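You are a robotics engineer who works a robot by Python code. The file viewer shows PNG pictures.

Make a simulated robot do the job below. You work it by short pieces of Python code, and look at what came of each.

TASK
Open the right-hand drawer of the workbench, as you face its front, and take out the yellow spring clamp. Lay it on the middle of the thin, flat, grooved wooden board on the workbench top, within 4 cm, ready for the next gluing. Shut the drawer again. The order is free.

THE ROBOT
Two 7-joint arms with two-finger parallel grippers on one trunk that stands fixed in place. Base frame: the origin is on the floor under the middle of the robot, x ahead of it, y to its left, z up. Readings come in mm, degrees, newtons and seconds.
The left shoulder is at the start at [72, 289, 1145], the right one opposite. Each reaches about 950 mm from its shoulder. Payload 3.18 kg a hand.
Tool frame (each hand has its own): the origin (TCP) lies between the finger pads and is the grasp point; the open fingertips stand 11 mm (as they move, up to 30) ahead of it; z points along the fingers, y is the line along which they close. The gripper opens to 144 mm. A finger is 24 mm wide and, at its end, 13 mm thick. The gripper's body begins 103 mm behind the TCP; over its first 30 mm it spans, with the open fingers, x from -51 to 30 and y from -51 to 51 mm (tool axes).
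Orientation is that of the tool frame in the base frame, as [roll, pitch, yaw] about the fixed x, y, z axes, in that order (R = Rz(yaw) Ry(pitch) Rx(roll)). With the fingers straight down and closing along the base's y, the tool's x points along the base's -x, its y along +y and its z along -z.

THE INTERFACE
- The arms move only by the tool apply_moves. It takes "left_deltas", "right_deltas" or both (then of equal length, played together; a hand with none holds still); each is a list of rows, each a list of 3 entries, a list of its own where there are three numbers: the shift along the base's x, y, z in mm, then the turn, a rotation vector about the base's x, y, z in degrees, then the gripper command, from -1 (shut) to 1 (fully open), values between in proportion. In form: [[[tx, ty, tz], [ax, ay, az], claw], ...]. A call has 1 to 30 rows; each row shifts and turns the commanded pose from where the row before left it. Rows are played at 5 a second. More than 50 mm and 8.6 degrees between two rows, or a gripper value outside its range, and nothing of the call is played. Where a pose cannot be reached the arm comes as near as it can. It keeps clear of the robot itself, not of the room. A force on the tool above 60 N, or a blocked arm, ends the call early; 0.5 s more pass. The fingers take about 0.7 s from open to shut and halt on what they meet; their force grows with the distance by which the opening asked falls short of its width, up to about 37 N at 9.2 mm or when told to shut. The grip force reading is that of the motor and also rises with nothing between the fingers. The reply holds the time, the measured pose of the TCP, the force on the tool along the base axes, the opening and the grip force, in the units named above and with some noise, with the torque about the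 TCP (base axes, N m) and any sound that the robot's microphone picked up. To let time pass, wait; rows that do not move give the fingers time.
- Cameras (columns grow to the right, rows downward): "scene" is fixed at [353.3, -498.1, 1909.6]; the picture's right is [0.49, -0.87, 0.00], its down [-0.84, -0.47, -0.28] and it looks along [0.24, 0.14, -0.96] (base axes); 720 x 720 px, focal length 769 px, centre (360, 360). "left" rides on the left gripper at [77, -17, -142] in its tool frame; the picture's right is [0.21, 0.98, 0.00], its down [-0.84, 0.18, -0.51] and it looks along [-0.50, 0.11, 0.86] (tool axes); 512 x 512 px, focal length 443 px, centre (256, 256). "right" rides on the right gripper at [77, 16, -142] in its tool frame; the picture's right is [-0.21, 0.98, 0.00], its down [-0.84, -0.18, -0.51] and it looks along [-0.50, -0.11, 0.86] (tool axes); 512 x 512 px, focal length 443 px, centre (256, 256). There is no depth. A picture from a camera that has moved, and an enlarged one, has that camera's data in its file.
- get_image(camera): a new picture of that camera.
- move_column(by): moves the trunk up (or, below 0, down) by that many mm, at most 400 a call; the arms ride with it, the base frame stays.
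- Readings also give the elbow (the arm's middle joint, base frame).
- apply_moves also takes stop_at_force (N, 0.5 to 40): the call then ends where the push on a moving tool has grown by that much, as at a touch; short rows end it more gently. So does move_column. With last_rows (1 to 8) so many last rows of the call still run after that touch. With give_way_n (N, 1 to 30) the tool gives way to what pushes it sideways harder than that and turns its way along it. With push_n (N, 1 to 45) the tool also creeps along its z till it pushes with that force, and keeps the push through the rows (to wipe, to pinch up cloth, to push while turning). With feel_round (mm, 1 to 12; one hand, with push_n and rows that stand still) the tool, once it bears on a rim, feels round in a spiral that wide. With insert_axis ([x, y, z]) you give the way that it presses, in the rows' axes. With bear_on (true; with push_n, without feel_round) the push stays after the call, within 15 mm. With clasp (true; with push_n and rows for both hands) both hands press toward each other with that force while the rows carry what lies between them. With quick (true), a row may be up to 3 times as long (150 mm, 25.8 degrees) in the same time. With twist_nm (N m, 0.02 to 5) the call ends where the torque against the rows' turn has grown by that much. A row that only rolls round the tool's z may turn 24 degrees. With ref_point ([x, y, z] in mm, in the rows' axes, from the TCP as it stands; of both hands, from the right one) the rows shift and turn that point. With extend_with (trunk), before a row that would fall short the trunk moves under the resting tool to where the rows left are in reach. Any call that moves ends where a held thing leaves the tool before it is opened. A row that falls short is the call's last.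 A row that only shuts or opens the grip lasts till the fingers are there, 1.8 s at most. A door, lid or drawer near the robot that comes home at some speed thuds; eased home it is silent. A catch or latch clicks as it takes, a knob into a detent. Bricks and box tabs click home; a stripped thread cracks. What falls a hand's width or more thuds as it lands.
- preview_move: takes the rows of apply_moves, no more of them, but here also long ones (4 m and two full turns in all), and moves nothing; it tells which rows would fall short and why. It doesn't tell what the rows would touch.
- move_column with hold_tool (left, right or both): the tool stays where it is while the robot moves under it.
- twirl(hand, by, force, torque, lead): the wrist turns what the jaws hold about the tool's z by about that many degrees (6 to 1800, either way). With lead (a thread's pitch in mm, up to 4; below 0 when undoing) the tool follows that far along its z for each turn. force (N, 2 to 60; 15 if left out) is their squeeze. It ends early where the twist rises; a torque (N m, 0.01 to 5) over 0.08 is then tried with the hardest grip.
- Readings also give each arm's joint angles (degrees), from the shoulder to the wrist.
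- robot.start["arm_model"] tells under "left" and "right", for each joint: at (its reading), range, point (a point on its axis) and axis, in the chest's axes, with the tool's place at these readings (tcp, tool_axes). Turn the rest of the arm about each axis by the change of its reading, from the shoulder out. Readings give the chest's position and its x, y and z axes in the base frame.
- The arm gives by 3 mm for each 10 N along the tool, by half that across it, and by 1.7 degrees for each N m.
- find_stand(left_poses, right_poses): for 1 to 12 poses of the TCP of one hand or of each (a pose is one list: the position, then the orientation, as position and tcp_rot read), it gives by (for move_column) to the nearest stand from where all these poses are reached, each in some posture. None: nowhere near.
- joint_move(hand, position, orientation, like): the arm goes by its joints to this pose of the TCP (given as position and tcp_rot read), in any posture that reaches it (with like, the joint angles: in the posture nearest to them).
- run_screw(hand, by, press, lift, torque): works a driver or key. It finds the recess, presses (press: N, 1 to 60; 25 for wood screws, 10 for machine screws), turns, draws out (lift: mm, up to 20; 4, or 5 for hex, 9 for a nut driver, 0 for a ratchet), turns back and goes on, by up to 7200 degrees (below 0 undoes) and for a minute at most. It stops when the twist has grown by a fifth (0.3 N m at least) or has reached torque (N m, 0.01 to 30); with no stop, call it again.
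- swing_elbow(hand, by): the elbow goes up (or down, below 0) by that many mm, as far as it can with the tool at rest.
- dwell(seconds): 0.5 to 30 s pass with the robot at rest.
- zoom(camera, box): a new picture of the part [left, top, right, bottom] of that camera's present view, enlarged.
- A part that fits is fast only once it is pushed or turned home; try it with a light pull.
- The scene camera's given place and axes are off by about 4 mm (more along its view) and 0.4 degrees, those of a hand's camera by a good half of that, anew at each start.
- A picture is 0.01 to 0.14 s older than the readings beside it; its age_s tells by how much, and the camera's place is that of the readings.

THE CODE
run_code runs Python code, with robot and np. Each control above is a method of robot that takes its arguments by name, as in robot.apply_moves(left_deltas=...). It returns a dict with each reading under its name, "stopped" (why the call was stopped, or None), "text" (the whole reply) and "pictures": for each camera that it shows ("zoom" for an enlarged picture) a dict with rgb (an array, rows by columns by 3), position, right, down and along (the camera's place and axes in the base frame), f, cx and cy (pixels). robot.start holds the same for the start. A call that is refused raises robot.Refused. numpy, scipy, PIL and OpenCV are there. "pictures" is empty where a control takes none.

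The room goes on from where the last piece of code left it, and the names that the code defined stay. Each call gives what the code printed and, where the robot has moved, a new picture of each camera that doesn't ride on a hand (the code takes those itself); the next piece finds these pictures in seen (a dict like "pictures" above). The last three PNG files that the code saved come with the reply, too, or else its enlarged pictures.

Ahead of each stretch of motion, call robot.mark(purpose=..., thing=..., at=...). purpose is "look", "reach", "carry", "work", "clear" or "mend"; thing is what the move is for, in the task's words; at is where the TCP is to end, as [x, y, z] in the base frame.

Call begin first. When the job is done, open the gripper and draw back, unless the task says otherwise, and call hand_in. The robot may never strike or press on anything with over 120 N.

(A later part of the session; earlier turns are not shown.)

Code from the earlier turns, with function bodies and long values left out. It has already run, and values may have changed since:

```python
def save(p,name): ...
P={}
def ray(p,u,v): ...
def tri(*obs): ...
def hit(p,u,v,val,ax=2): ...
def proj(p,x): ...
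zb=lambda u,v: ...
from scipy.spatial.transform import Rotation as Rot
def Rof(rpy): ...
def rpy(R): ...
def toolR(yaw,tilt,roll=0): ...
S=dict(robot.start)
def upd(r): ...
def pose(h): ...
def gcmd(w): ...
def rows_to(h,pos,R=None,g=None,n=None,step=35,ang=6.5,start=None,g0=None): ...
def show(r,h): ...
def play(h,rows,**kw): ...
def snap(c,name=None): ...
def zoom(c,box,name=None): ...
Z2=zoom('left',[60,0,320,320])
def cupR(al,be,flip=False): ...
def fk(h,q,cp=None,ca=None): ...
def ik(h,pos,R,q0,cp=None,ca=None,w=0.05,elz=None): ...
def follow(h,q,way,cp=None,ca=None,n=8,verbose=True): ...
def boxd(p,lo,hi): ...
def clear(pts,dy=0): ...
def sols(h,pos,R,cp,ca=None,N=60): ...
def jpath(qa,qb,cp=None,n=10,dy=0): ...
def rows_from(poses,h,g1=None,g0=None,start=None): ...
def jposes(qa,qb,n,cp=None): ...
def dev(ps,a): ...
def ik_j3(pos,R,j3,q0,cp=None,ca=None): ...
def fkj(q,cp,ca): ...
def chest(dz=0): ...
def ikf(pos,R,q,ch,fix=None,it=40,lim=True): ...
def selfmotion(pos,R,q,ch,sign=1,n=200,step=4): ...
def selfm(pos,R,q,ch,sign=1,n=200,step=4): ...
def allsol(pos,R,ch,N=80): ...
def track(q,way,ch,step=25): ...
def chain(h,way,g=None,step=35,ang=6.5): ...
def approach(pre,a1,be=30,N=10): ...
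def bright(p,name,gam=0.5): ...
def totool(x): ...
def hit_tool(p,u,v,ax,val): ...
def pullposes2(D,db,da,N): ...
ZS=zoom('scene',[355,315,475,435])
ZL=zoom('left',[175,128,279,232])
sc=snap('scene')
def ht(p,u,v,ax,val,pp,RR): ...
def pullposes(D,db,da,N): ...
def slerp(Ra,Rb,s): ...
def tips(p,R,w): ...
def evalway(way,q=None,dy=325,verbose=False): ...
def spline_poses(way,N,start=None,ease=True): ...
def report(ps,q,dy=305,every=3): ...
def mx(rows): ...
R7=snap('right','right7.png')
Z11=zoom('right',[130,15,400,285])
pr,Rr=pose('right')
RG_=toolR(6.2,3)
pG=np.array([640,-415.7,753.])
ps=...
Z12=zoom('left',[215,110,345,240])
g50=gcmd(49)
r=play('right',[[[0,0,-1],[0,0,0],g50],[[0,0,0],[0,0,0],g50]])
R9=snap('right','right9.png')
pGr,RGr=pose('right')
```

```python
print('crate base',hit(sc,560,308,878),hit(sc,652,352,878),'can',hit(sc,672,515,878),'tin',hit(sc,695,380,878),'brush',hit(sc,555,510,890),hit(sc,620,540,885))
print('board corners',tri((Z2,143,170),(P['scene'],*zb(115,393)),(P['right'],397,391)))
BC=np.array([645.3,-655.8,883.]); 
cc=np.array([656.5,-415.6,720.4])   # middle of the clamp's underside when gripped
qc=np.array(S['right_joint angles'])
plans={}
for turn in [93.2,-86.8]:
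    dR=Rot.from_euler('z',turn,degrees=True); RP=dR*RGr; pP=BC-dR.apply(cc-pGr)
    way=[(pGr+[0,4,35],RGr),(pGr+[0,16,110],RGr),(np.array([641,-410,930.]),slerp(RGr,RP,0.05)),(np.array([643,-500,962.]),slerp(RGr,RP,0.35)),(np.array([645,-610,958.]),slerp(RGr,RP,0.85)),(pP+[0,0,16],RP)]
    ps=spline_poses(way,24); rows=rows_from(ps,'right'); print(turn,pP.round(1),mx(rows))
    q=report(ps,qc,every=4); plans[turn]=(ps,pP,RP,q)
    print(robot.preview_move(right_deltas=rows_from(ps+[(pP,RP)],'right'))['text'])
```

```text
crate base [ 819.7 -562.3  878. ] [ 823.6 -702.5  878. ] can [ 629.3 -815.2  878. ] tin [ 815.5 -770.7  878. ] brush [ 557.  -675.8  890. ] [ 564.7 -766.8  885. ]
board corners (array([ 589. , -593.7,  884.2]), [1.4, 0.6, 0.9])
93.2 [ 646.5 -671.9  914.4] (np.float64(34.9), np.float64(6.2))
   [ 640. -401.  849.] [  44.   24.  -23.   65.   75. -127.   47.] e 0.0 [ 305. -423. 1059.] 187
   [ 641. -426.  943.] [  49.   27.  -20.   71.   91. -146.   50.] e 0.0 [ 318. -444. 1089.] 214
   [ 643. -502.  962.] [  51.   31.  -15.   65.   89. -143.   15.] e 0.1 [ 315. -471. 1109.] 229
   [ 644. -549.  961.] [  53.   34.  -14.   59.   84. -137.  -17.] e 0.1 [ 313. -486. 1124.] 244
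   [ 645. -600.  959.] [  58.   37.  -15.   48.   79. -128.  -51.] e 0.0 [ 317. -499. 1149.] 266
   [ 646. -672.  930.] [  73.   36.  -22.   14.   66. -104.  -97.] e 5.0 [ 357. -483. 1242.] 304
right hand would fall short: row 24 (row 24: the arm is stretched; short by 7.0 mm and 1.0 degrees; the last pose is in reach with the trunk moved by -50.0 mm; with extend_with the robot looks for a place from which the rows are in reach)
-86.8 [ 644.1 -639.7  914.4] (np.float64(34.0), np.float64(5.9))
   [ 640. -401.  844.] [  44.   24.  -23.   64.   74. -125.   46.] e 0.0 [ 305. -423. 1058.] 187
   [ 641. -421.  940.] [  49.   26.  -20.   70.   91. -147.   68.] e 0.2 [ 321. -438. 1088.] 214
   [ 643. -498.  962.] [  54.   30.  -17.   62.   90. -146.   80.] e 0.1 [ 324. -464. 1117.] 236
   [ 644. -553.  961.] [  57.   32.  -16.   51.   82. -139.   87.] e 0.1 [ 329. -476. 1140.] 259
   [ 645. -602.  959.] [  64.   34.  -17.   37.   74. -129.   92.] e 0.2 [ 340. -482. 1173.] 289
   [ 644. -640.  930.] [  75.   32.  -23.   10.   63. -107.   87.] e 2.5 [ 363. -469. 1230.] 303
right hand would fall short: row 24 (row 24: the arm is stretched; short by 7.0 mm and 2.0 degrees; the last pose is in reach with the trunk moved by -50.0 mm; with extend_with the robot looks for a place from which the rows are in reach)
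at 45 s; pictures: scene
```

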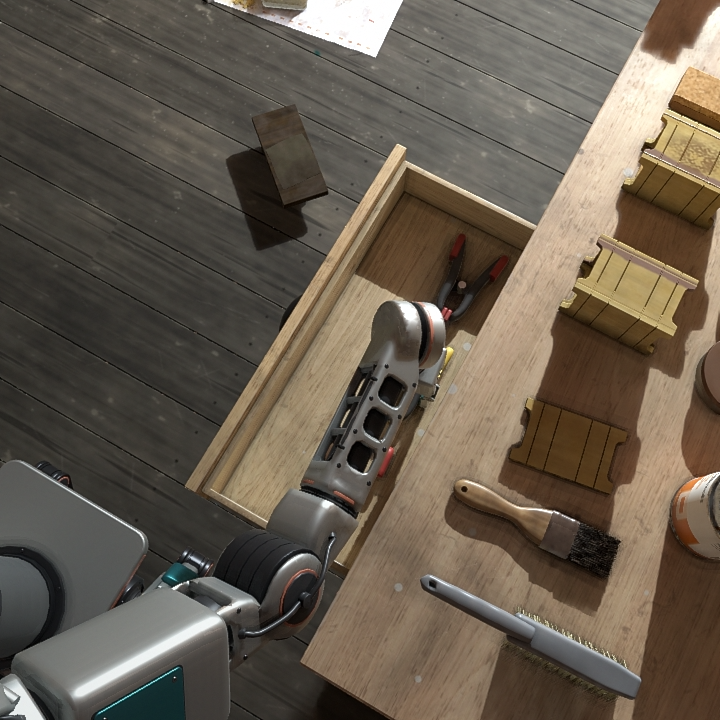

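```python
def pushR(yaw,tilt,roll): return toolR(yaw,tilt,roll)
for turn,lean in [(-86.8,0),(-86.8,1),(-75,0),(93.2,None)]:
    dR=Rot.from_euler('z',turn,degrees=True)
    if lean is None: RP=dR*RGr
    else: RP=dR*toolR(6.5,-lean)
    pP=BC+[-3,2,0]-(RP*RGr.inv()).apply(cc-pGr)
    ps,_,_,_=plans[-86.8 if turn<0 else 93.2]
    ps=ps[:-4]+[(pP+[0,0,25],RP),(pP+[0,0,-3],RP)]
    print(turn,lean,pP.round(1),robot.preview_move(right_deltas=rows_from(ps,'right'))['text'][:120])
    q=report(ps,qc,every=99)
    for roll in ([90,45,0] if turn<0 else [0]):
        RS=pushR(35,50,roll)
        way=[(pP+[0,10,50],RP),(np.array([640,-450,960.]),slerp(RP,RS,0.3)),(np.array([635,-220,920.]),slerp(RP,RS,0.8)),(np.array([630,-145,850.]),RS),(np.array([635,-150,785.]),RS),(np.array([640,-330,785.]),RS),(np.array([640,-485,785.]),RS)]
        print('  roll',roll,robot.preview_move(right_deltas=rows_from(ps+way,'right'))['text'][:150])
        if lean==0 and turn<-80: report(way,q,every=1)
```

```text
-86.8 0 [ 639.7 -638.   914.5] every row is in reach
   [ 640. -638.  911.] [  65.   35.  -18.   26.   67. -112.   93.] e 0.1 [ 338. -488. 1179.] 284
  roll 90 every row is in reach
   [ 640. -628.  964.] [  64.   36.  -14.   37.   74. -126.  104.] e 0.0 [ 332. -495. 1177.] 297
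   [ 640. -450.  960.] [  45.   27.  -19.   80.   81. -148.  140.] e 0.1 [ 305. -444. 1072.] 197
   [ 635. -220.  920.] [  44.    8.  -48.   83.   56. -150.  155.] e 0.0 [ 316. -315. 1034.] 185
   [ 630. -145.  850.] [  46.   -0.  -67.   66.   44. -135.  156.] e 0.0 [ 321. -259. 1040.] 202
   [ 635. -150.  785.] [  47.   -2.  -75.   54.   40. -119.  153.] e 0.0 [ 322. -244. 1043.] 188
   [ 640. -330.  785.] [  46.   23.  -74.   74.   41. -112.  147.] e 0.0 [ 304. -403. 1046.] 124
   [ 640. -485.  785.] [ 47.  40. -76.  77.  38. -95. 137.] e 0.0 [ 273. -498. 1083.] 114
  roll 45 every row is in reach
   [ 640. -628.  964.] [  64.   36.  -14.   37.   74. -126.  104.] e 0.0 [ 332. -495. 1177.] 297
   [ 640. -450.  960.] [  48.   26.  -21.   76.   84. -154.  131.] e 0.1 [ 317. -435. 1082.] 208
   [ 635. -220.  920.] [  48.    8.  -53.   79.   66. -155.  127.] e 0.0 [ 332. -316. 1052.] 200
   [ 630. -145.  850.] [  51.    1.  -75.   66.   54. -135.  117.] e 0.0 [ 338. -268. 1059.] 216
   [ 635. -150.  785.] [  51.   -1.  -82.   54.   48. -119.  112.] e 0.0 [ 335. -248. 1057.] 195
   [ 640. -330.  785.] [  51.   24.  -83.   74.   47. -111.  107.] e 0.0 [ 320. -407. 1067.] 124
   [ 640. -485.  785.] [ 52.  40. -85.  77.  42. -93.  96.] e 0.0 [ 286. -501. 1103.] 114
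  roll 0 every row is in reach
   [ 640. -628.  964.] [  64.   36.  -14.   37.   74. -126.  104.] e 0.0 [ 332. -495. 1177.] 297
   [ 640. -450.  960.] [  51.   24.  -22.   70.   87. -160.  123.] e 0.0 [ 332. -423. 1093.] 222
   [ 635. -220.  920.] [  53.    9.  -61.   75.   78. -159.  100.] e 0.2 [ 351. -318. 1078.] 218
   [ 630. -145.  850.] [  55.    2.  -82.   66.   61. -134.   76.] e 0.0 [ 352. -273. 1078.] 228
   [ 635. -150.  785.] [  54.   -1.  -89.   54.   54. -118.   70.] e 0.0 [ 345. -250. 1070.] 202
   [ 640. -330.  785.] [  55.   24.  -90.   74.   52. -110.   65.] e 0.0 [ 333. -409. 1085.] 124
   [ 640. -485.  785.] [ 57.  41. -93.  77.  45. -92.  55.] e 0.0 [ 298. -501. 1119.] 114
-86.8 1 [ 639.2 -638.1  914.5] every row is in reach
   [ 639. -638.  911.] [  62.   36.  -17.   30.   69. -113.   95.] e 0.0 [ 331. -493. 1169.] 284
  roll 90 every row is in reach
  roll 45 every row is in reach
  roll 0 every row is in reach
-75 0 [ 636.5 -638.9  914.5] every row is in reach
   [ 637. -639.  911.] [  63.   36.  -18.   29.   69. -113.   83.] e 0.0 [ 333. -492. 1173.] 284
  roll 90 every row is in reach
  roll 45 every row is in reach
  roll 0 every row is in reach
93.2 None [ 643.5 -669.9  914.4] right hand would fall short: row 22 (row 22: the arm is stretched; short by 19.0 mm and 0.0 degrees; the last pose is in
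   [ 643. -670.  911.] [  75.   34.  -25.    7.   64.  -97. -102.] e 4.2 [ 346. -491. 1212.] 285
  roll 0 right hand would fall short: row 22 (row 22: the arm is stretched; short by 19.0 mm and 0.0 degrees; another posture of the arm reaches the last pose;
at 45 s; pictures: scene
```

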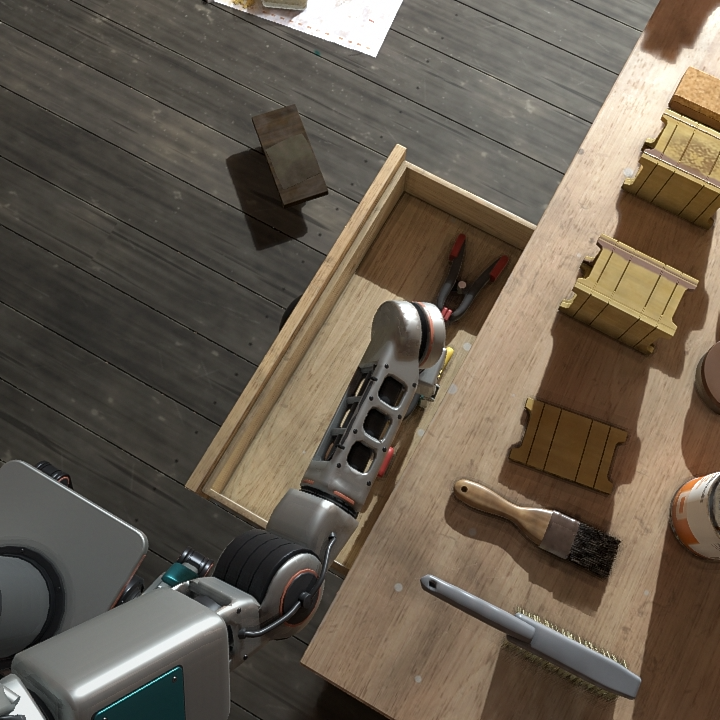

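```python
RP=Rot.from_euler('z',-86.8,degrees=True)*toolR(6.5,0)
pP=BC+[-1,1,0]-(RP*RGr.inv()).apply(cc-pGr)
way=[(pGr+[0,4,35],RGr),(pGr+[0,16,110],RGr),(np.array([641,-410,930.]),slerp(RGr,RP,0.05)),(np.array([642,-490,962.]),slerp(RGr,RP,0.35)),(np.array([642,-590,958.]),slerp(RGr,RP,0.85)),(pP+[0,0,18],RP)]
ps=spline_poses(way,23); rows=rows_from(ps,'right'); print(pP,mx(rows))
tx=robot.preview_move(right_deltas=rows+rows_from([(pP+[0,0,-4],RP)],'right',start=ps[-1]))['text']; print(tx)
if tx.startswith('every'):
    robot.mark(purpose='carry',thing='yellow spring clamp',at=pP.round().tolist())
    r=play('right',rows)
    R10=snap('right','right10.png'); L10=snap('left','left10.png')
```

```text
[ 641.70414972 -639.03636783  914.46473363] (np.float64(34.8), np.float64(6.1))
every row is in reach
stopped: None
  position [641.7, -639.3, 931.4]
  tcp_rot [-179.9, 0.3, 99.6]
  contact_force [-0.3, -0.8, -0.9]
  torque [0.01, 0.01, -0.01]
  grip_width 58.0
  finger_force 29.2
  joint angles [66.8, 36.2, -23.3, 27.1, 72.9, -114.3, 95.6]
  elbow [336.5, -495.1, 1189.2]
  time 50.2
  right joints allow a turn about the tool's z of [80.0, -260.0]
  trunk travel left (down, up) [-362.0, 8.0]
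  chest position [30.3, -0.0, 1282.4]
at 50 s; pictures: scene, right10.png, left10.png
```

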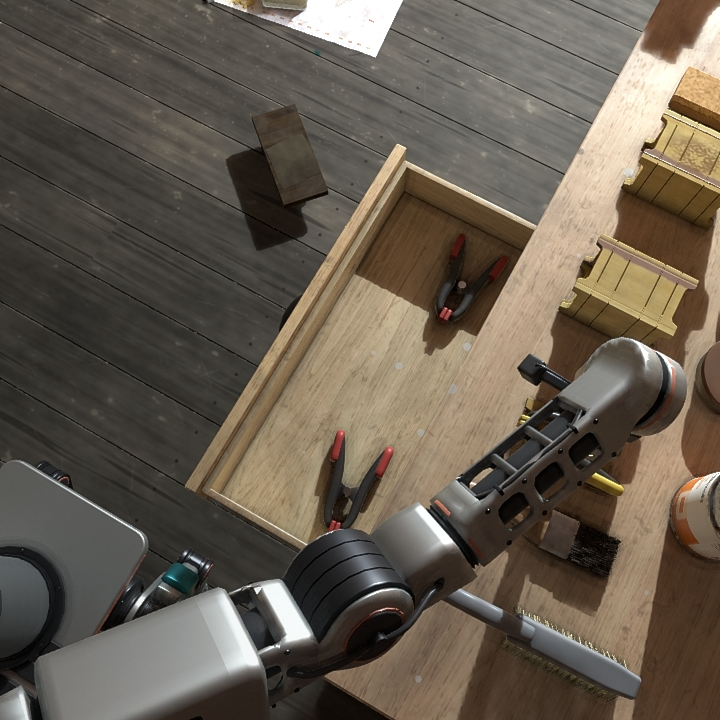

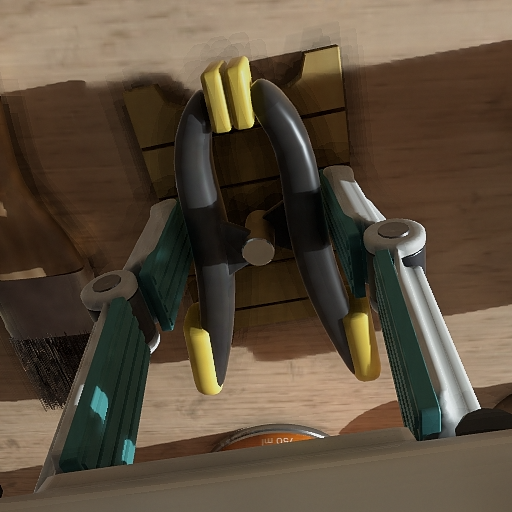

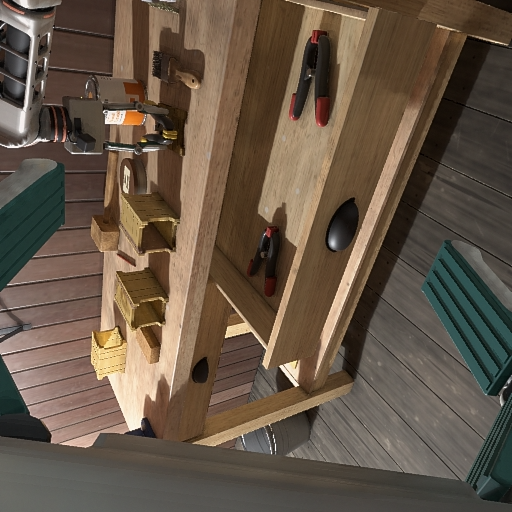

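```python
print('board front corners',hit(R10,122,92,883),hit(R10,339,44,883))
r=play('right',[[[0.3,0,d],[0,0,0],g50] for d in [-6,-5,-3,-3,-2,-2,-2]],stop_at_force=3)
R11=snap('right','right11.png'); Z13=zoom('left',[115,80,215,180]); bright(Z13,'z1.png',0.55)
```

```text
board front corners [ 590.  -592.4  883. ] [ 678.2 -578.1  883. ]
stopped: stopped in row 5 (right hand): the force on the tool changed by as much as was asked; the commanded pose now lies on the row's line, as far along as the tool got
  position [642.8, -638.4, 920.3]
  tcp_rot [-179.9, 0.4, 99.7]
  contact_force [-0.1, -0.2, -0.6]
  torque [-0.05, -0.01, 0.02]
  grip_width 58.0
  finger_force 29.2
  joint angles [67.1, 35.4, -23.9, 24.3, 71.2, -111.0, 93.2]
  elbow [339.2, -491.3, 1191.6]
  time 51.7
  right joints allow a turn about the tool's z of [80.0, -260.0]
  trunk travel left (down, up) [-362.0, 8.0]
  chest position [30.1, 0.1, 1282.3]
  stopped in row 5 (right hand) the force on the tool changed by as much as was asked; the commanded pose now lies on the row's line, as far along as the tool got
at 52 s; pictures: scene, right11.png, z1.png
```

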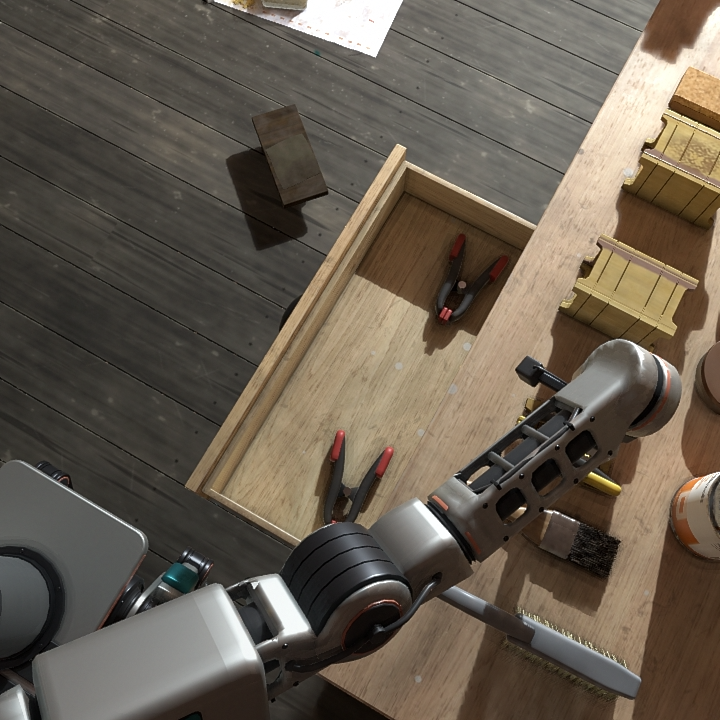

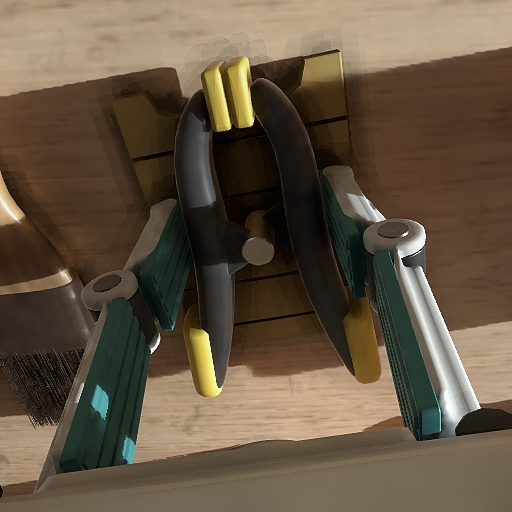

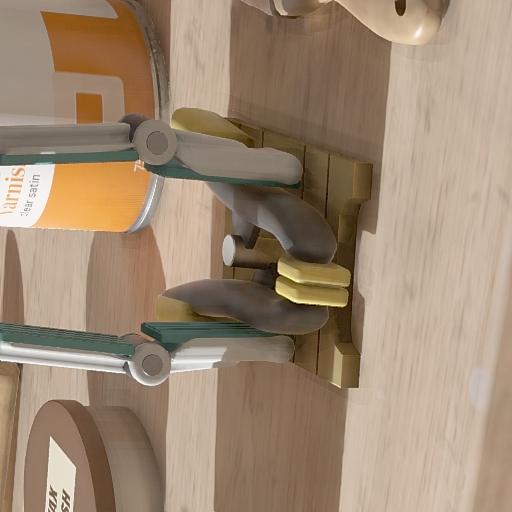

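```python
print(tri((R11,341,50),(Z13,341,387),(P['scene'],*zb(192,151))),tri((R11,112,99),(Z13,357,163),(P['scene'],*zb(115,393))))
print('base',hit(Z13,359,387,-578,1),'pin',tri((R11,257,250),(Z13,229,250)),'jaw bottom',hit(Z13,349,296,-582,1))
```

```text
(array([ 675.9, -578.4,  889.4]), [0.7, 0.3, 0.8]) (array([ 590.1, -592.6,  887.1]), [1.7, 0.9, 1.4])
base [ 675.9 -578.   881.8] pin (array([ 643.4, -643. ,  915.3]), [0.8, 0.8]) jaw bottom [ 639.6 -582.   889.4]
at 52 s; pictures: none, as the robot has not moved
```

```python
pr,Rr=pose('right'); qc=np.array(S['right_joint angles'])
def bodymin(p,R):
    c=np.array([p+R.apply([x,y,z]) for x in(-51,30) for y in(-51,51) for z in(-103,-133)]); return c[c[:,1].argmin()].round()
for yaw,tilt,roll in [(30,60,90),(25,60,90),(30,60,60),(30,55,60)]:
    RS=toolR(yaw,tilt,roll); T=tips(np.zeros(3),RS,0); lead=T[T[:,1].argmin()]
    pS=np.array([655,-189,761.])-lead
    way=[(pr+[0,4,45],Rr),(np.array([641,-560,985.]),slerp(Rr,RS,0.08)),(np.array([640,-400,965.]),slerp(Rr,RS,0.45)),(np.array([640,-220,915.]),slerp(Rr,RS,0.85)),(np.array([pS[0],pS[1]+22,840.]),RS),(pS+[0,15,0],RS)]
    ps=spline_poses(way,26); push=[(pS+[0,-100,0],RS),(pS+[0,-200,0],RS),(pS+[0,-322,0],RS)]
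    rows=rows_from(ps+push,'right')
    print(yaw,tilt,roll,'lead',lead.round(),'pS',pS.round(),'body',bodymin(*push[-1]),mx(rows[:-3]),robot.preview_move(right_deltas=rows)['text'][:150])
    q=report(ps,qc,every=7)
    for w in push:
        q,lg=track(q,[w],chest()); print('   push',q.round(0),lg[-1][3][3].round(0),round(clear(lg[-1][3],305+w[0][1]-pS[1])))
```

```text
30 60 90 lead [  3. -31.  -3.] pS [ 652. -158.  764.] body [ 576. -450.  859.] (np.float64(33.1), np.float64(4.4)) right hand would fall short: row 24, 25, 26 (row 24: the arm would meet the robot's body; short by 26.0 mm and 0.0 degrees; another posture of the arm
   [ 641. -515.  983.] [  52.   35.  -21.   71.   89. -144.  136.] e 0.0 [ 308. -487. 1116.] 238
   [ 640. -326.  950.] [  47.   20.  -44.   87.   71. -155.  161.] e 0.0 [ 320. -390. 1058.] 198
   [ 649. -150.  869.] [  53.   -5.  -75.   53.   49. -137.  165.] e 0.0 [ 342. -226. 1072.] 226
   [ 652. -143.  764.] [ 52. -23. -97.   2.  40. -90. 148.] e 13.9 [ 314. -141. 1077.] 227
   push [  52.  -23. -147.    2.   91.  -92.  150.] [ 293. -131. 1060.] 285
   push [  52.  -23. -147.    2.   92.  -99.  153.] [ 291. -131. 1058.] 367
   push [  51.  -23. -147.    2.   94. -105.  156.] [ 290. -131. 1057.] 387
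25 60 90 lead [  0. -31.  -3.] pS [ 655. -158.  764.] body [ 582. -443.  859.] (np.float64(33.1), np.float64(4.3)) right hand would fall short: row 21, 22, 23, 24, 25, 26, 27 (row 21: the arm would meet the robot's body; short by 5.0 mm and 0.0 degrees; another pos
   [ 641. -515.  983.] [  52.   35.  -22.   71.   89. -145.  137.] e 0.0 [ 309. -485. 1117.] 239
   [ 640. -326.  950.] [  48.   18.  -44.   85.   75. -159.  167.] e 0.0 [ 325. -382. 1061.] 204
   [ 651. -150.  869.] [  55.   -9.  -76.   44.   52. -136.  167.] e 0.0 [ 346. -200. 1087.] 240
   [ 655. -143.  764.] [  54.  -15.  -91.   22.   46. -110.  160.] e 72.0 [ 310. -118. 1090.] 222
   push [  53.   -2.  -91.   36.   47. -111.  160.] [ 339. -243. 1063.] 220
   push [  53.   13.  -91.   51.   47. -110.  160.] [ 338. -342. 1064.] 221
   push [ 54.  27. -94.  57.  43. -99. 155.] [ 324. -423. 1082.] 164
30 60 60 lead [ 11. -29.   2.] pS [ 644. -160.  759.] body [ 601. -444.  871.] (np.float64(33.1), np.float64(5.4)) right hand would fall short: row 24, 25, 26 (row 24: the arm would meet the robot's body; short by 9.0 mm and 0.0 degrees; another posture of the arm 
   [ 641. -514.  983.] [  53.   34.  -23.   69.   89. -146.  133.] e 0.0 [ 315. -481. 1120.] 242
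   [ 640. -325.  950.] [  49.   18.  -46.   83.   78. -162.  150.] e 0.0 [ 331. -382. 1068.] 211
   [ 643. -149.  867.] [  55.   -5.  -81.   54.   57. -139.  140.] e 0.0 [ 349. -229. 1080.] 233
   [ 644. -145.  759.] [  52.  -21.  -97.   14.   45. -101.  125.] e 53.4 [ 299. -118. 1076.] 214
   push [  52.    4.  -94.   49.   48. -114.  133.] [ 338. -284. 1057.] 198
   push [  53.   18.  -95.   60.   46. -110.  132.] [ 334. -371. 1067.] 207
   push [ 55.  31. -99.  64.  42. -97. 126.] [ 317. -448. 1090.] 152
30 55 60 lead [ 11. -29.  -1.] pS [ 644. -160.  762.] body [ 606. -452.  878.] (np.float64(33.0), np.float64(5.1)) right hand would fall short: row 26 (row 26: the arm would meet the robot's body; short by 12.0 mm and 0.0 degrees; another posture of the arm reaches
   [ 641. -515.  983.] [  53.   34.  -22.   68.   90. -146.  133.] e 0.0 [ 315. -481. 1121.] 243
   [ 640. -326.  950.] [  50.   19.  -45.   83.   80. -160.  148.] e 0.0 [ 331. -388. 1071.] 212
   [ 643. -151.  868.] [  55.   -2.  -77.   58.   58. -139.  138.] e 0.0 [ 350. -243. 1079.] 235
   [ 644. -145.  762.] [  53.  -16.  -92.   24.   47. -105.  125.] e 0.1 [ 322. -159. 1076.] 223
   push [  52.    7.  -89.   54.   49. -114.  130.] [ 339. -304. 1059.] 196
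   push [  53.   21.  -91.   64.   47. -109.  128.] [ 330. -388. 1070.] 206
   push [ 54.  33. -93.  67.  43. -96. 121.] [ 310. -462. 1094.] 152
at 52 s; pictures: scene
```

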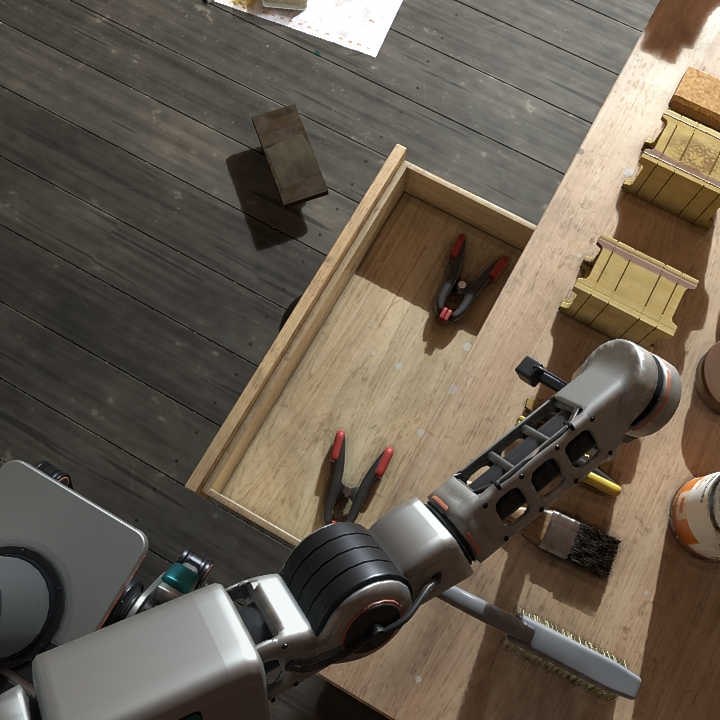

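```python
def lead_of(R):
    T=tips(np.zeros(3),R,0); return T[T[:,1].argmin()]
def pushpose(d,A=(38,50,55),B=(26,58,55)):
    s=np.clip((d-20)/240,0,1); R=toolR(*[a+(b-a)*s for a,b in zip(A,B)])
    return np.array([652,-189-d,762.])-lead_of(R),R
pS,RS=pushpose(0)
way=[(pr+[0,4,45],Rr),(np.array([641,-560,985.]),slerp(Rr,RS,0.08)),(np.array([640,-400,965.]),slerp(Rr,RS,0.45)),(np.array([638,-225,912.]),slerp(Rr,RS,0.85)),(np.array([pS[0],pS[1]+20,840.]),RS),(pS+[0,14,0],RS)]
psA=spline_poses(way,24); push=[pushpose(d) for d in (0,60,120,200,260,322)]
rows=rows_from(psA+push,'right')
print('lead',lead_of(RS).round(),lead_of(push[-1][1]).round(),'pS',pS.round(),'body',bodymin(*push[-1]),mx(rows[:-6]),robot.preview_move(right_deltas=rows)['text'][:150])
q=report(psA,qc,every=4)
for w in push:
    q,lg=track(q,[w],chest()); print('   push',q.round(0),lg[-1][3][3].round(0),round(clear(lg[-1][3],305+w[0][1]-pS[1])))
for p,R in psA: 
    T=tips(p,R,30); print(p.round(),T[:,1].min().round(),T[:,2].min().round(),(p+R.apply([77,16,-142])).round())
```

```text
lead [ 16. -27.  -3.] [ 10. -30.   1.] pS [ 636. -162.  765.] body [ 609. -442.  876.] (np.float64(34.0), np.float64(5.8)) every row is in reach
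   [ 642. -593.  982.] [  60.   37.  -18.   50.   84. -135.  116.] e 0.0 [ 322. -498. 1158.] 280
   [ 640. -475.  978.] [  51.   32.  -26.   75.   90. -149.  133.] e 0.0 [ 314. -470. 1106.] 228
   [ 640. -361.  957.] [  48.   24.  -39.   86.   82. -154.  136.] e 0.0 [ 320. -419. 1074.] 205
   [ 638. -248.  922.] [  49.   15.  -56.   84.   67. -149.  131.] e 0.0 [ 332. -356. 1059.] 215
   [ 636. -147.  855.] [  51.    3.  -75.   69.   53. -133.  124.] e 0.0 [ 340. -278. 1061.] 217
   [ 636. -148.  765.] [  50.   -1.  -85.   52.   45. -113.  119.] e 0.0 [ 332. -248. 1053.] 185
   push [  50.    1.  -85.   55.   45. -113.  119.] [ 332. -264. 1051.] 178
   push [  50.    8.  -84.   61.   45. -114.  121.] [ 330. -310. 1049.] 179
   push [  49.   14.  -84.   63.   44. -114.  122.] [ 326. -345. 1050.] 185
   push [  50.   20.  -85.   63.   43. -111.  122.] [ 320. -384. 1055.] 198
   push [  50.   24.  -85.   61.   42. -108.  121.] [ 316. -406. 1061.] 183
   push [  51.   30.  -87.   62.   40. -101.  118.] [ 307. -443. 1073.] 153
[ 643. -638.  935.] -655.0 909.0 [ 646. -558. 1076.]
[ 643. -636.  959.] -653.0 933.0 [ 646. -556. 1101.]
[ 643. -625.  973.] -642.0 947.0 [ 645. -544. 1114.]
[ 642. -593.  982.] -612.0 955.0 [ 641. -508. 1120.]
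[ 641. -559.  985.] -580.0 958.0 [ 636. -470. 1120.]
[ 641. -531.  984.] -554.0 956.0 [ 630. -436. 1115.]
[ 641. -503.  981.] -528.0 953.0 [ 623. -401. 1107.]
[ 640. -475.  978.] -503.0 948.0 [ 615. -367. 1097.]
[ 640. -447.  973.] -478.0 943.0 [ 605. -334. 1085.]
[ 640. -418.  968.] -452.0 937.0 [ 596. -302. 1072.]
[ 640. -390.  963.] -425.0 931.0 [ 587. -271. 1059.]
[ 640. -361.  957.] -398.0 925.0 [ 578. -240. 1046.]
[ 639. -332.  950.] -370.0 917.0 [ 568. -211. 1031.]
[ 639. -303.  942.] -342.0 908.0 [ 559. -182. 1015.]
[ 639. -275.  933.] -315.0 898.0 [ 550. -156.  998.]
[ 638. -248.  922.] -288.0 887.0 [ 542. -131.  980.]
[ 638. -223.  911.] -262.0 875.0 [ 535. -108.  963.]
[ 637. -194.  896.] -234.0 860.0 [528. -84. 942.]
[ 637. -166.  877.] -205.0 840.0 [521. -59. 917.]
[ 636. -147.  855.] -185.0 818.0 [517. -43. 892.]
[ 636. -142.  831.] -181.0 795.0 [516. -39. 867.]
[ 636. -143.  804.] -182.0 767.0 [516. -40. 839.]
[ 636. -146.  779.] -185.0 742.0 [516. -43. 815.]
[ 636. -148.  765.] -187.0 729.0 [516. -45. 801.]
at 52 s; pictures: scene
```

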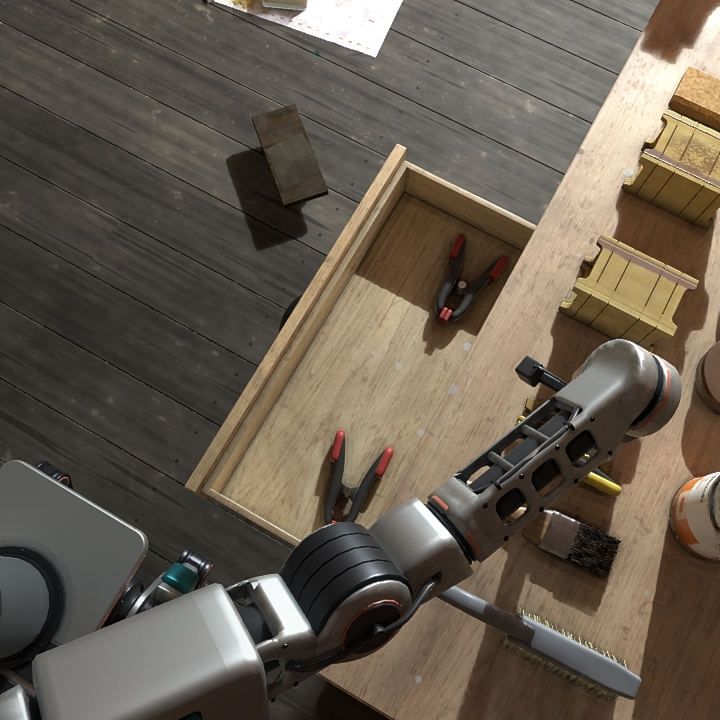

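```python
g76=gcmd(76)
robot.mark(purpose='clear',thing='yellow spring clamp',at=[642,-625,975])
rowsA=rows_from(psA,'right',g0=g76,g1=g76,start=(pr+[0,0,-1],Rr))
for i,row in enumerate(rowsA): row[2]=float(g76+(-1-g76)*np.clip((i-4)/10,0,1))
r=play('right',[[[0,0,-1],[0,0,0],g50],[[0,0,0],[0,0,0],g76]]+rowsA[:3])
if not r['stopped']:
    robot.mark(purpose='reach',thing='right-hand drawer',at=psA[-1][0].round().tolist())
    r=play('right',rowsA[3:])
R12=snap('right','right12.png'); ZS3=zoom('scene',[480,360,660,540],'z1.png'); L12=snap('left','left12.png')
```

```text
stopped: None
  position [642.0, -626.1, 973.4]
  tcp_rot [179.9, 0.5, 100.3]
  contact_force [-0.4, 0.2, -0.2]
  torque [-0.04, -0.01, 0.01]
  grip_width 75.6
  finger_force 0.1
  joint angles [64.7, 37.1, -19.1, 38.0, 78.1, -126.8, 105.8]
  elbow [331.2, -502.7, 1180.8]
  time 54.0
  right joints allow a turn about the tool's z of [70.0, -270.0]
  trunk travel left (down, up) [-362.0, 8.0]
  chest position [30.3, 0.2, 1282.4]
stopped: None
  position [634.6, -149.7, 764.2]
  tcp_rot [-145.6, 38.7, 175.1]
  contact_force [-0.2, 0.6, -0.8]
  torque [-0.02, 0.01, -0.03]
  grip_width 0.0
  finger_force 27.6
  joint angles [51.8, -1.5, -87.6, 51.8, 48.0, -112.6, 120.5]
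  elbow [335.3, -249.5, 1058.3]
  time 58.8
  right joints allow a turn about the tool's z of [60.0, -300.0]
  trunk travel left (down, up) [-362.0, 8.0]
  chest position [30.1, 0.1, 1282.4]
at 59 s; pictures: scene, right12.png, z1.png, left12.png
```

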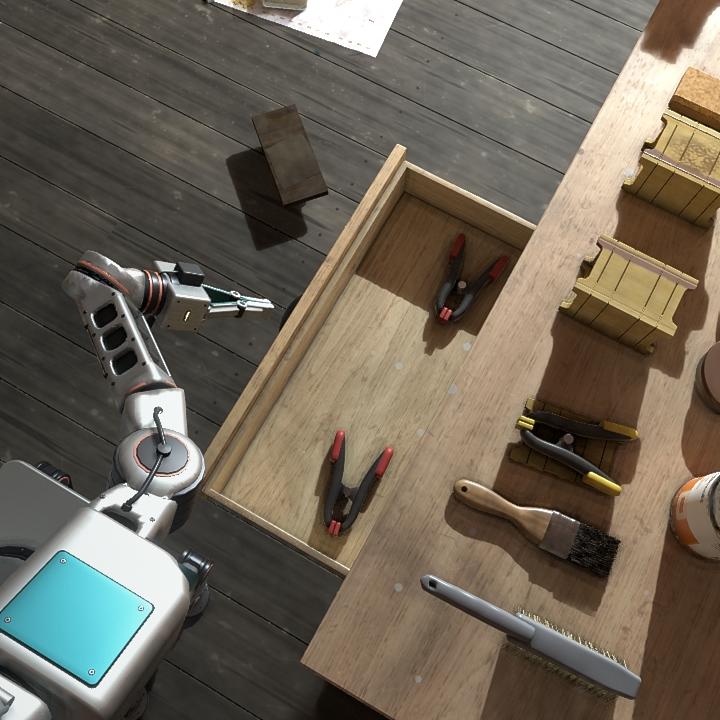

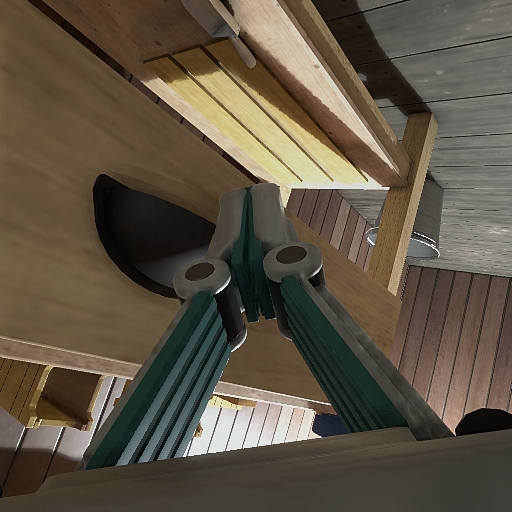

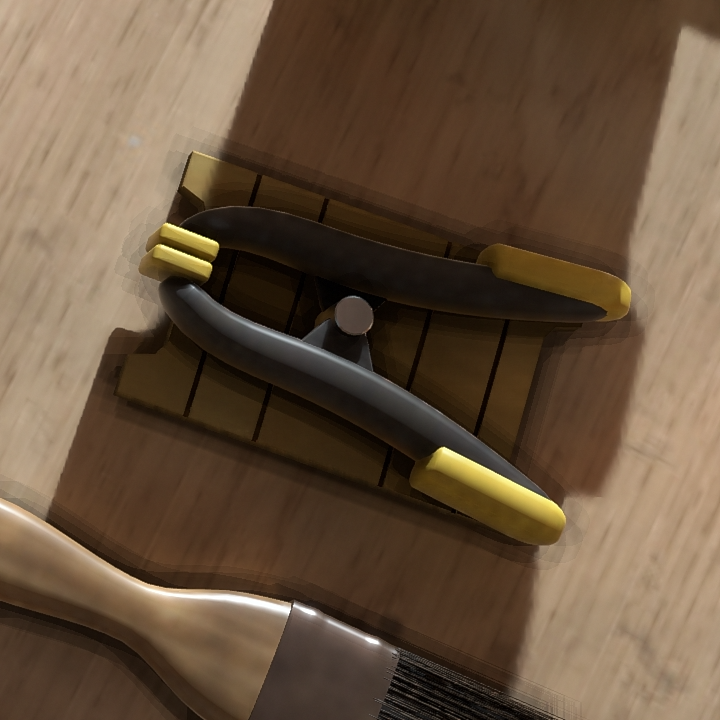

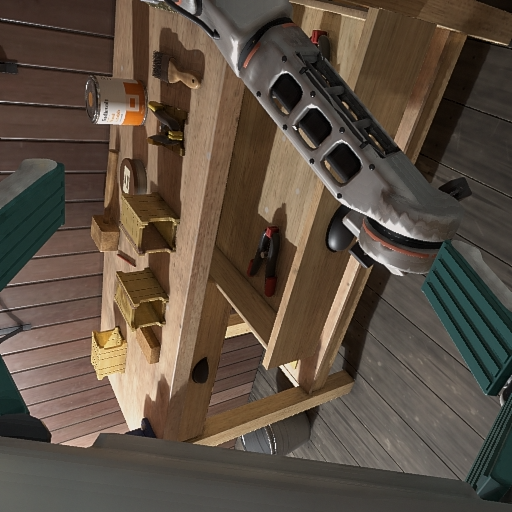

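```python
ds=[-6,1,8,20,38,60,85,110,135,160,185,210,233,253,270,282,290]
ps=[pushpose(d) for d in ds]; rows=rows_from(ps,'right'); print(mx(rows))
tx=robot.preview_move(right_deltas=rows)['text']; print(tx)
if tx.startswith('every'):
    robot.mark(purpose='work',thing='right-hand drawer',at=pushpose(315)[0].round().tolist())
    r=play('right',rows)
    R13=snap('right'); bright(R13,'right13.png',0.6); L13=snap('left','left13.png')
```

```text
(np.float64(24.7), np.float64(1.5))
every row is in reach
stopped: None
  position [643.1, -446.0, 762.2]
  tcp_rot [-137.9, 43.8, 168.9]
  contact_force [1.8, 4.0, -0.6]
  torque [0.03, 0.01, 0.1]
  grip_width 0.0
  finger_force 27.5
  joint angles [51.4, 27.1, -88.2, 62.7, 42.7, -104.4, 120.2]
  elbow [315.8, -427.7, 1071.2]
  time 62.7
  right joints allow a turn about the tool's z of [100.0, -300.0]
  trunk travel left (down, up) [-362.0, 8.0]
  chest position [31.0, -0.2, 1281.3]
at 63 s; pictures: scene, right13.png, left13.png
```

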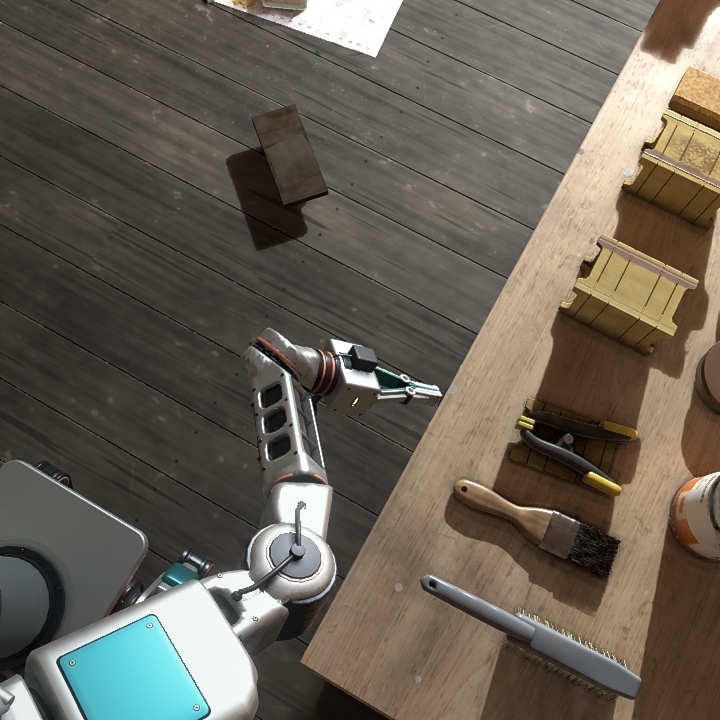

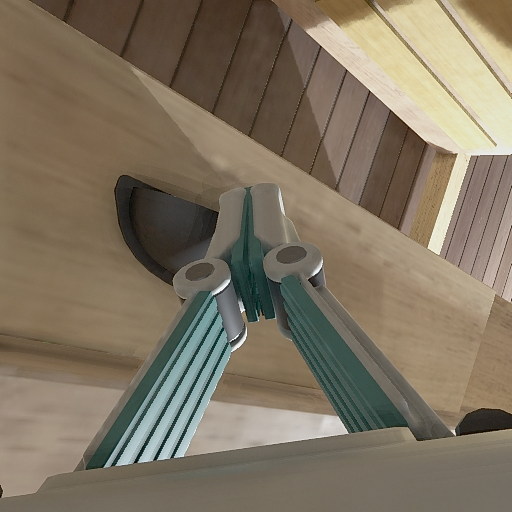

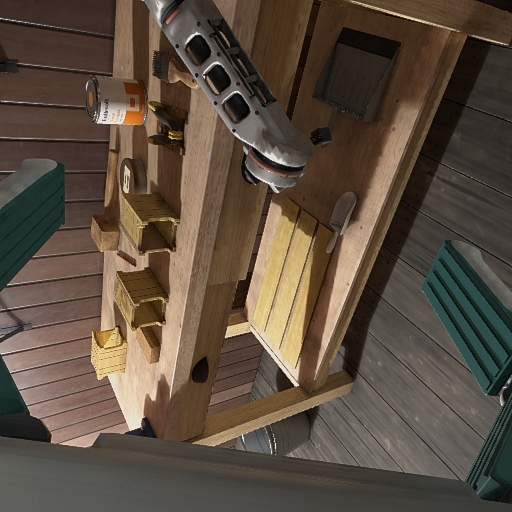

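```python
r=play('right',[[[0,-d,0],[0,0,0],-1.0] for d in [5,5,5,4,4,3,3,3,3,3,3]],stop_at_force=8)
R14=snap('right'); bright(R14,'right14.png',0.6); Z14=zoom('left',[170,220,290,340]); bright(Z14,'z1.png',0.55)
print('plate corner',hit(R14,124,175,751))
```

```text
stopped: stopped in row 11 (right hand): the force on the tool changed by as much as was asked; the commanded pose now lies on the row's line, as far along as the tool got
  position [644.4, -479.2, 762.2]
  tcp_rot [-137.9, 43.8, 168.9]
  contact_force [-0.7, 1.4, 0.7]
  torque [0.01, -0.01, -0.03]
  grip_width 0.0
  finger_force 26.8
  joint angles [52.0, 30.0, -89.5, 62.6, 41.8, -100.1, 118.3]
  elbow [312.4, -444.4, 1080.1]
  time 65.5
  right joints allow a turn about the tool's z of [110.0, -300.0]
  trunk travel left (down, up) [-362.0, 7.0]
  chest position [30.7, -0.1, 1283.3]
  heard click
  stopped in row 11 (right hand) the force on the tool changed by as much as was asked; the commanded pose now lies on the row's line, as far along as the tool got
plate corner [ 603.6 -523.7  751. ]
at 65 s; pictures: scene, right14.png, z1.png
```

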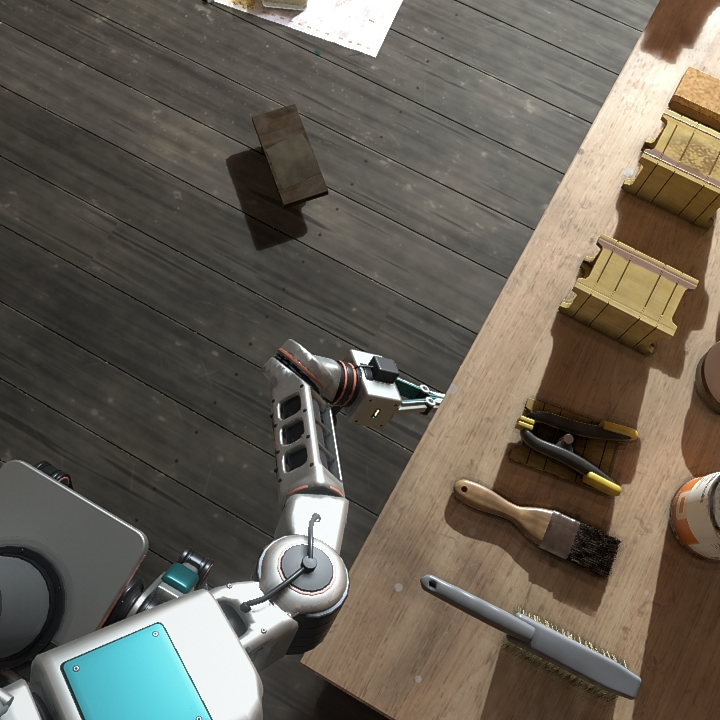

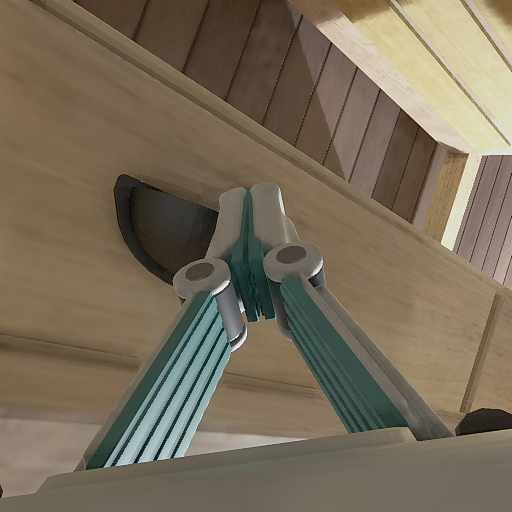

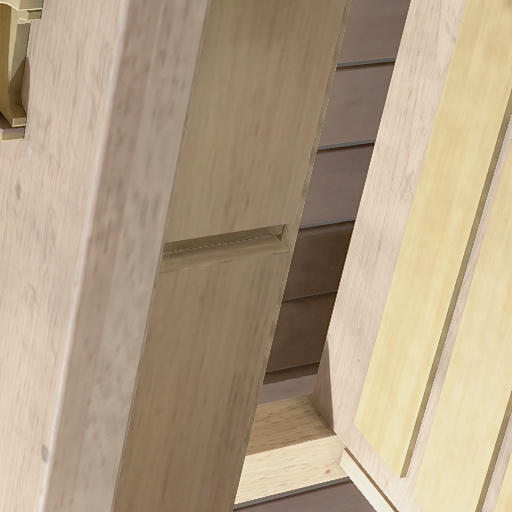

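```python
pr,Rr=pose('right'); end=np.array([590,-345,850.])
ps=spline_poses([(pr+[-14,42,22],Rr),(end,Rr)],8); rows=rows_from(ps,'right')
for i,row in enumerate(rows): row[2]=float(-1+2*np.clip((i-2)/4,0,1))
tx=robot.preview_move(right_deltas=rows)['text']; print(tx)
robot.mark(purpose='clear',thing='right-hand drawer',at=end.tolist())
r=play('right',rows)
R15=snap('right'); bright(R15,'right15.png',0.6); L15=snap('left','left15.png')
ZF=zoom('left',[190,110,276,196]); bright(ZF,'z1.png',0.6)
print('expected plate corners in zoom',proj(ZF,[604.6,-530.5,751]),proj(ZF,[706,-530,751]),'in right',proj(R15,[604.6,-530.5,751]),proj(R15,[706,-530,751]))
ZS4=zoom('scene',[480,360,660,540])
pinF=hit(ZS4,354,315,913); ends=[hit(ZS4,*uv,901) for uv in [(148,250),(630,298),(562,525)]]
mid=(ends[0]+(ends[1]+ends[2])/2)/2; bc=np.mean([hit(ZS4,*q,888) for q in [(192,151),(590,287),(521,537),(115,393)]],0)
print('pin',pinF,'clamp middle',mid,'board middle',bc,'off',np.linalg.norm((mid-bc)[:2]).round(1),np.linalg.norm((pinF-bc)[:2]).round(1))
```

```text
every row is in reach
stopped: None
  position [588.7, -345.1, 850.3]
  tcp_rot [-137.8, 43.9, 168.7]
  contact_force [-0.2, 0.2, 0.0]
  torque [0.03, 0.01, -0.04]
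  grip_width 144.0
  finger_force 0.0
  joint angles [46.1, 26.1, -75.0, 86.6, 59.1, -145.3, 138.8]
  elbow [303.0, -419.1, 1052.5]
  time 67.5
  right joints allow a turn about the tool's z of [100.0, -320.0]
  trunk travel left (down, up) [-362.0, 7.0]
  chest position [30.7, -0.2, 1283.0]
expected plate corners in zoom [393.4 130.4] [337.2 399.6] in right [166.6  90.8] [266.6 151.7]
pin [ 644.4 -647.7  913. ] clamp middle [ 646.175 -656.325  901.   ] board middle [ 643.9   -654.975  888.   ] off 2.6 7.3
at 68 s; pictures: scene, right15.png, left15.png, z1.png
```

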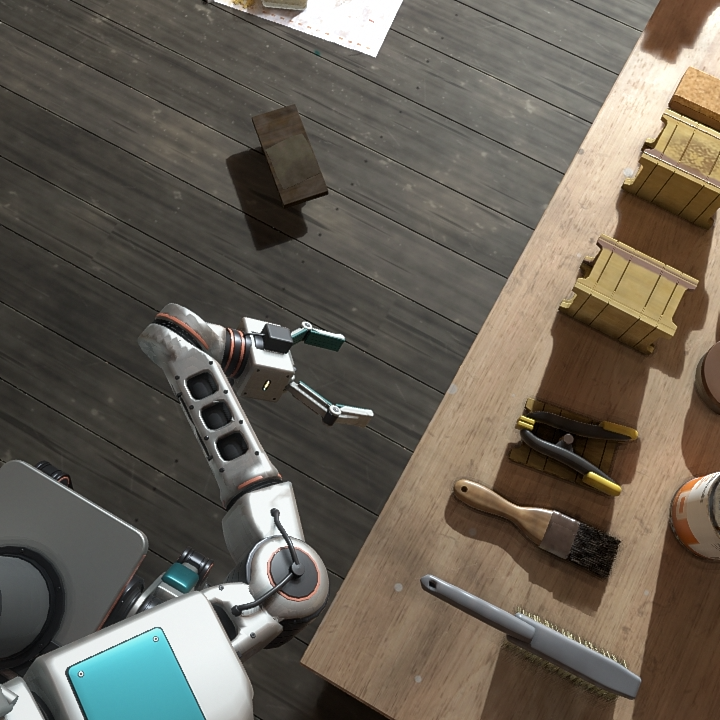

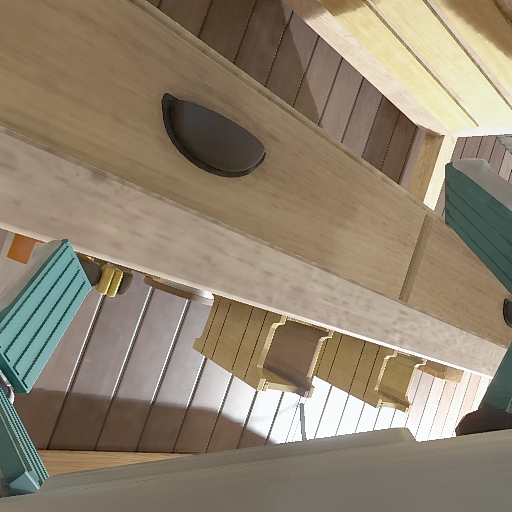

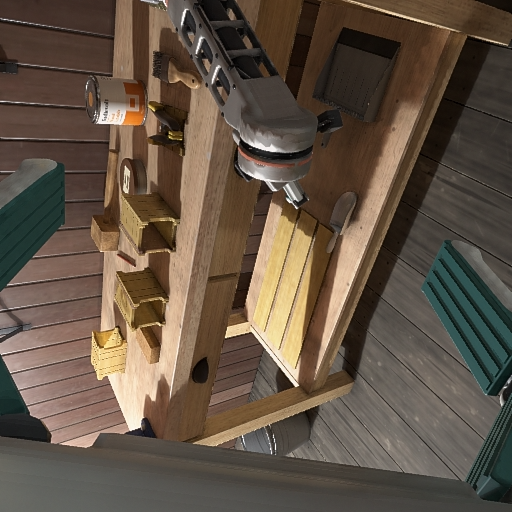

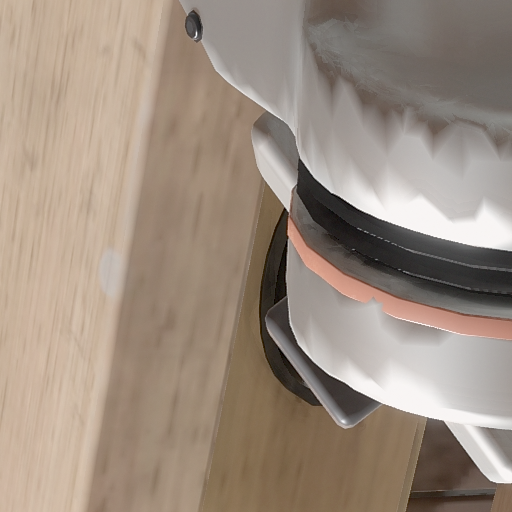

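Request:
hand_in()

```text
Handed in.
```

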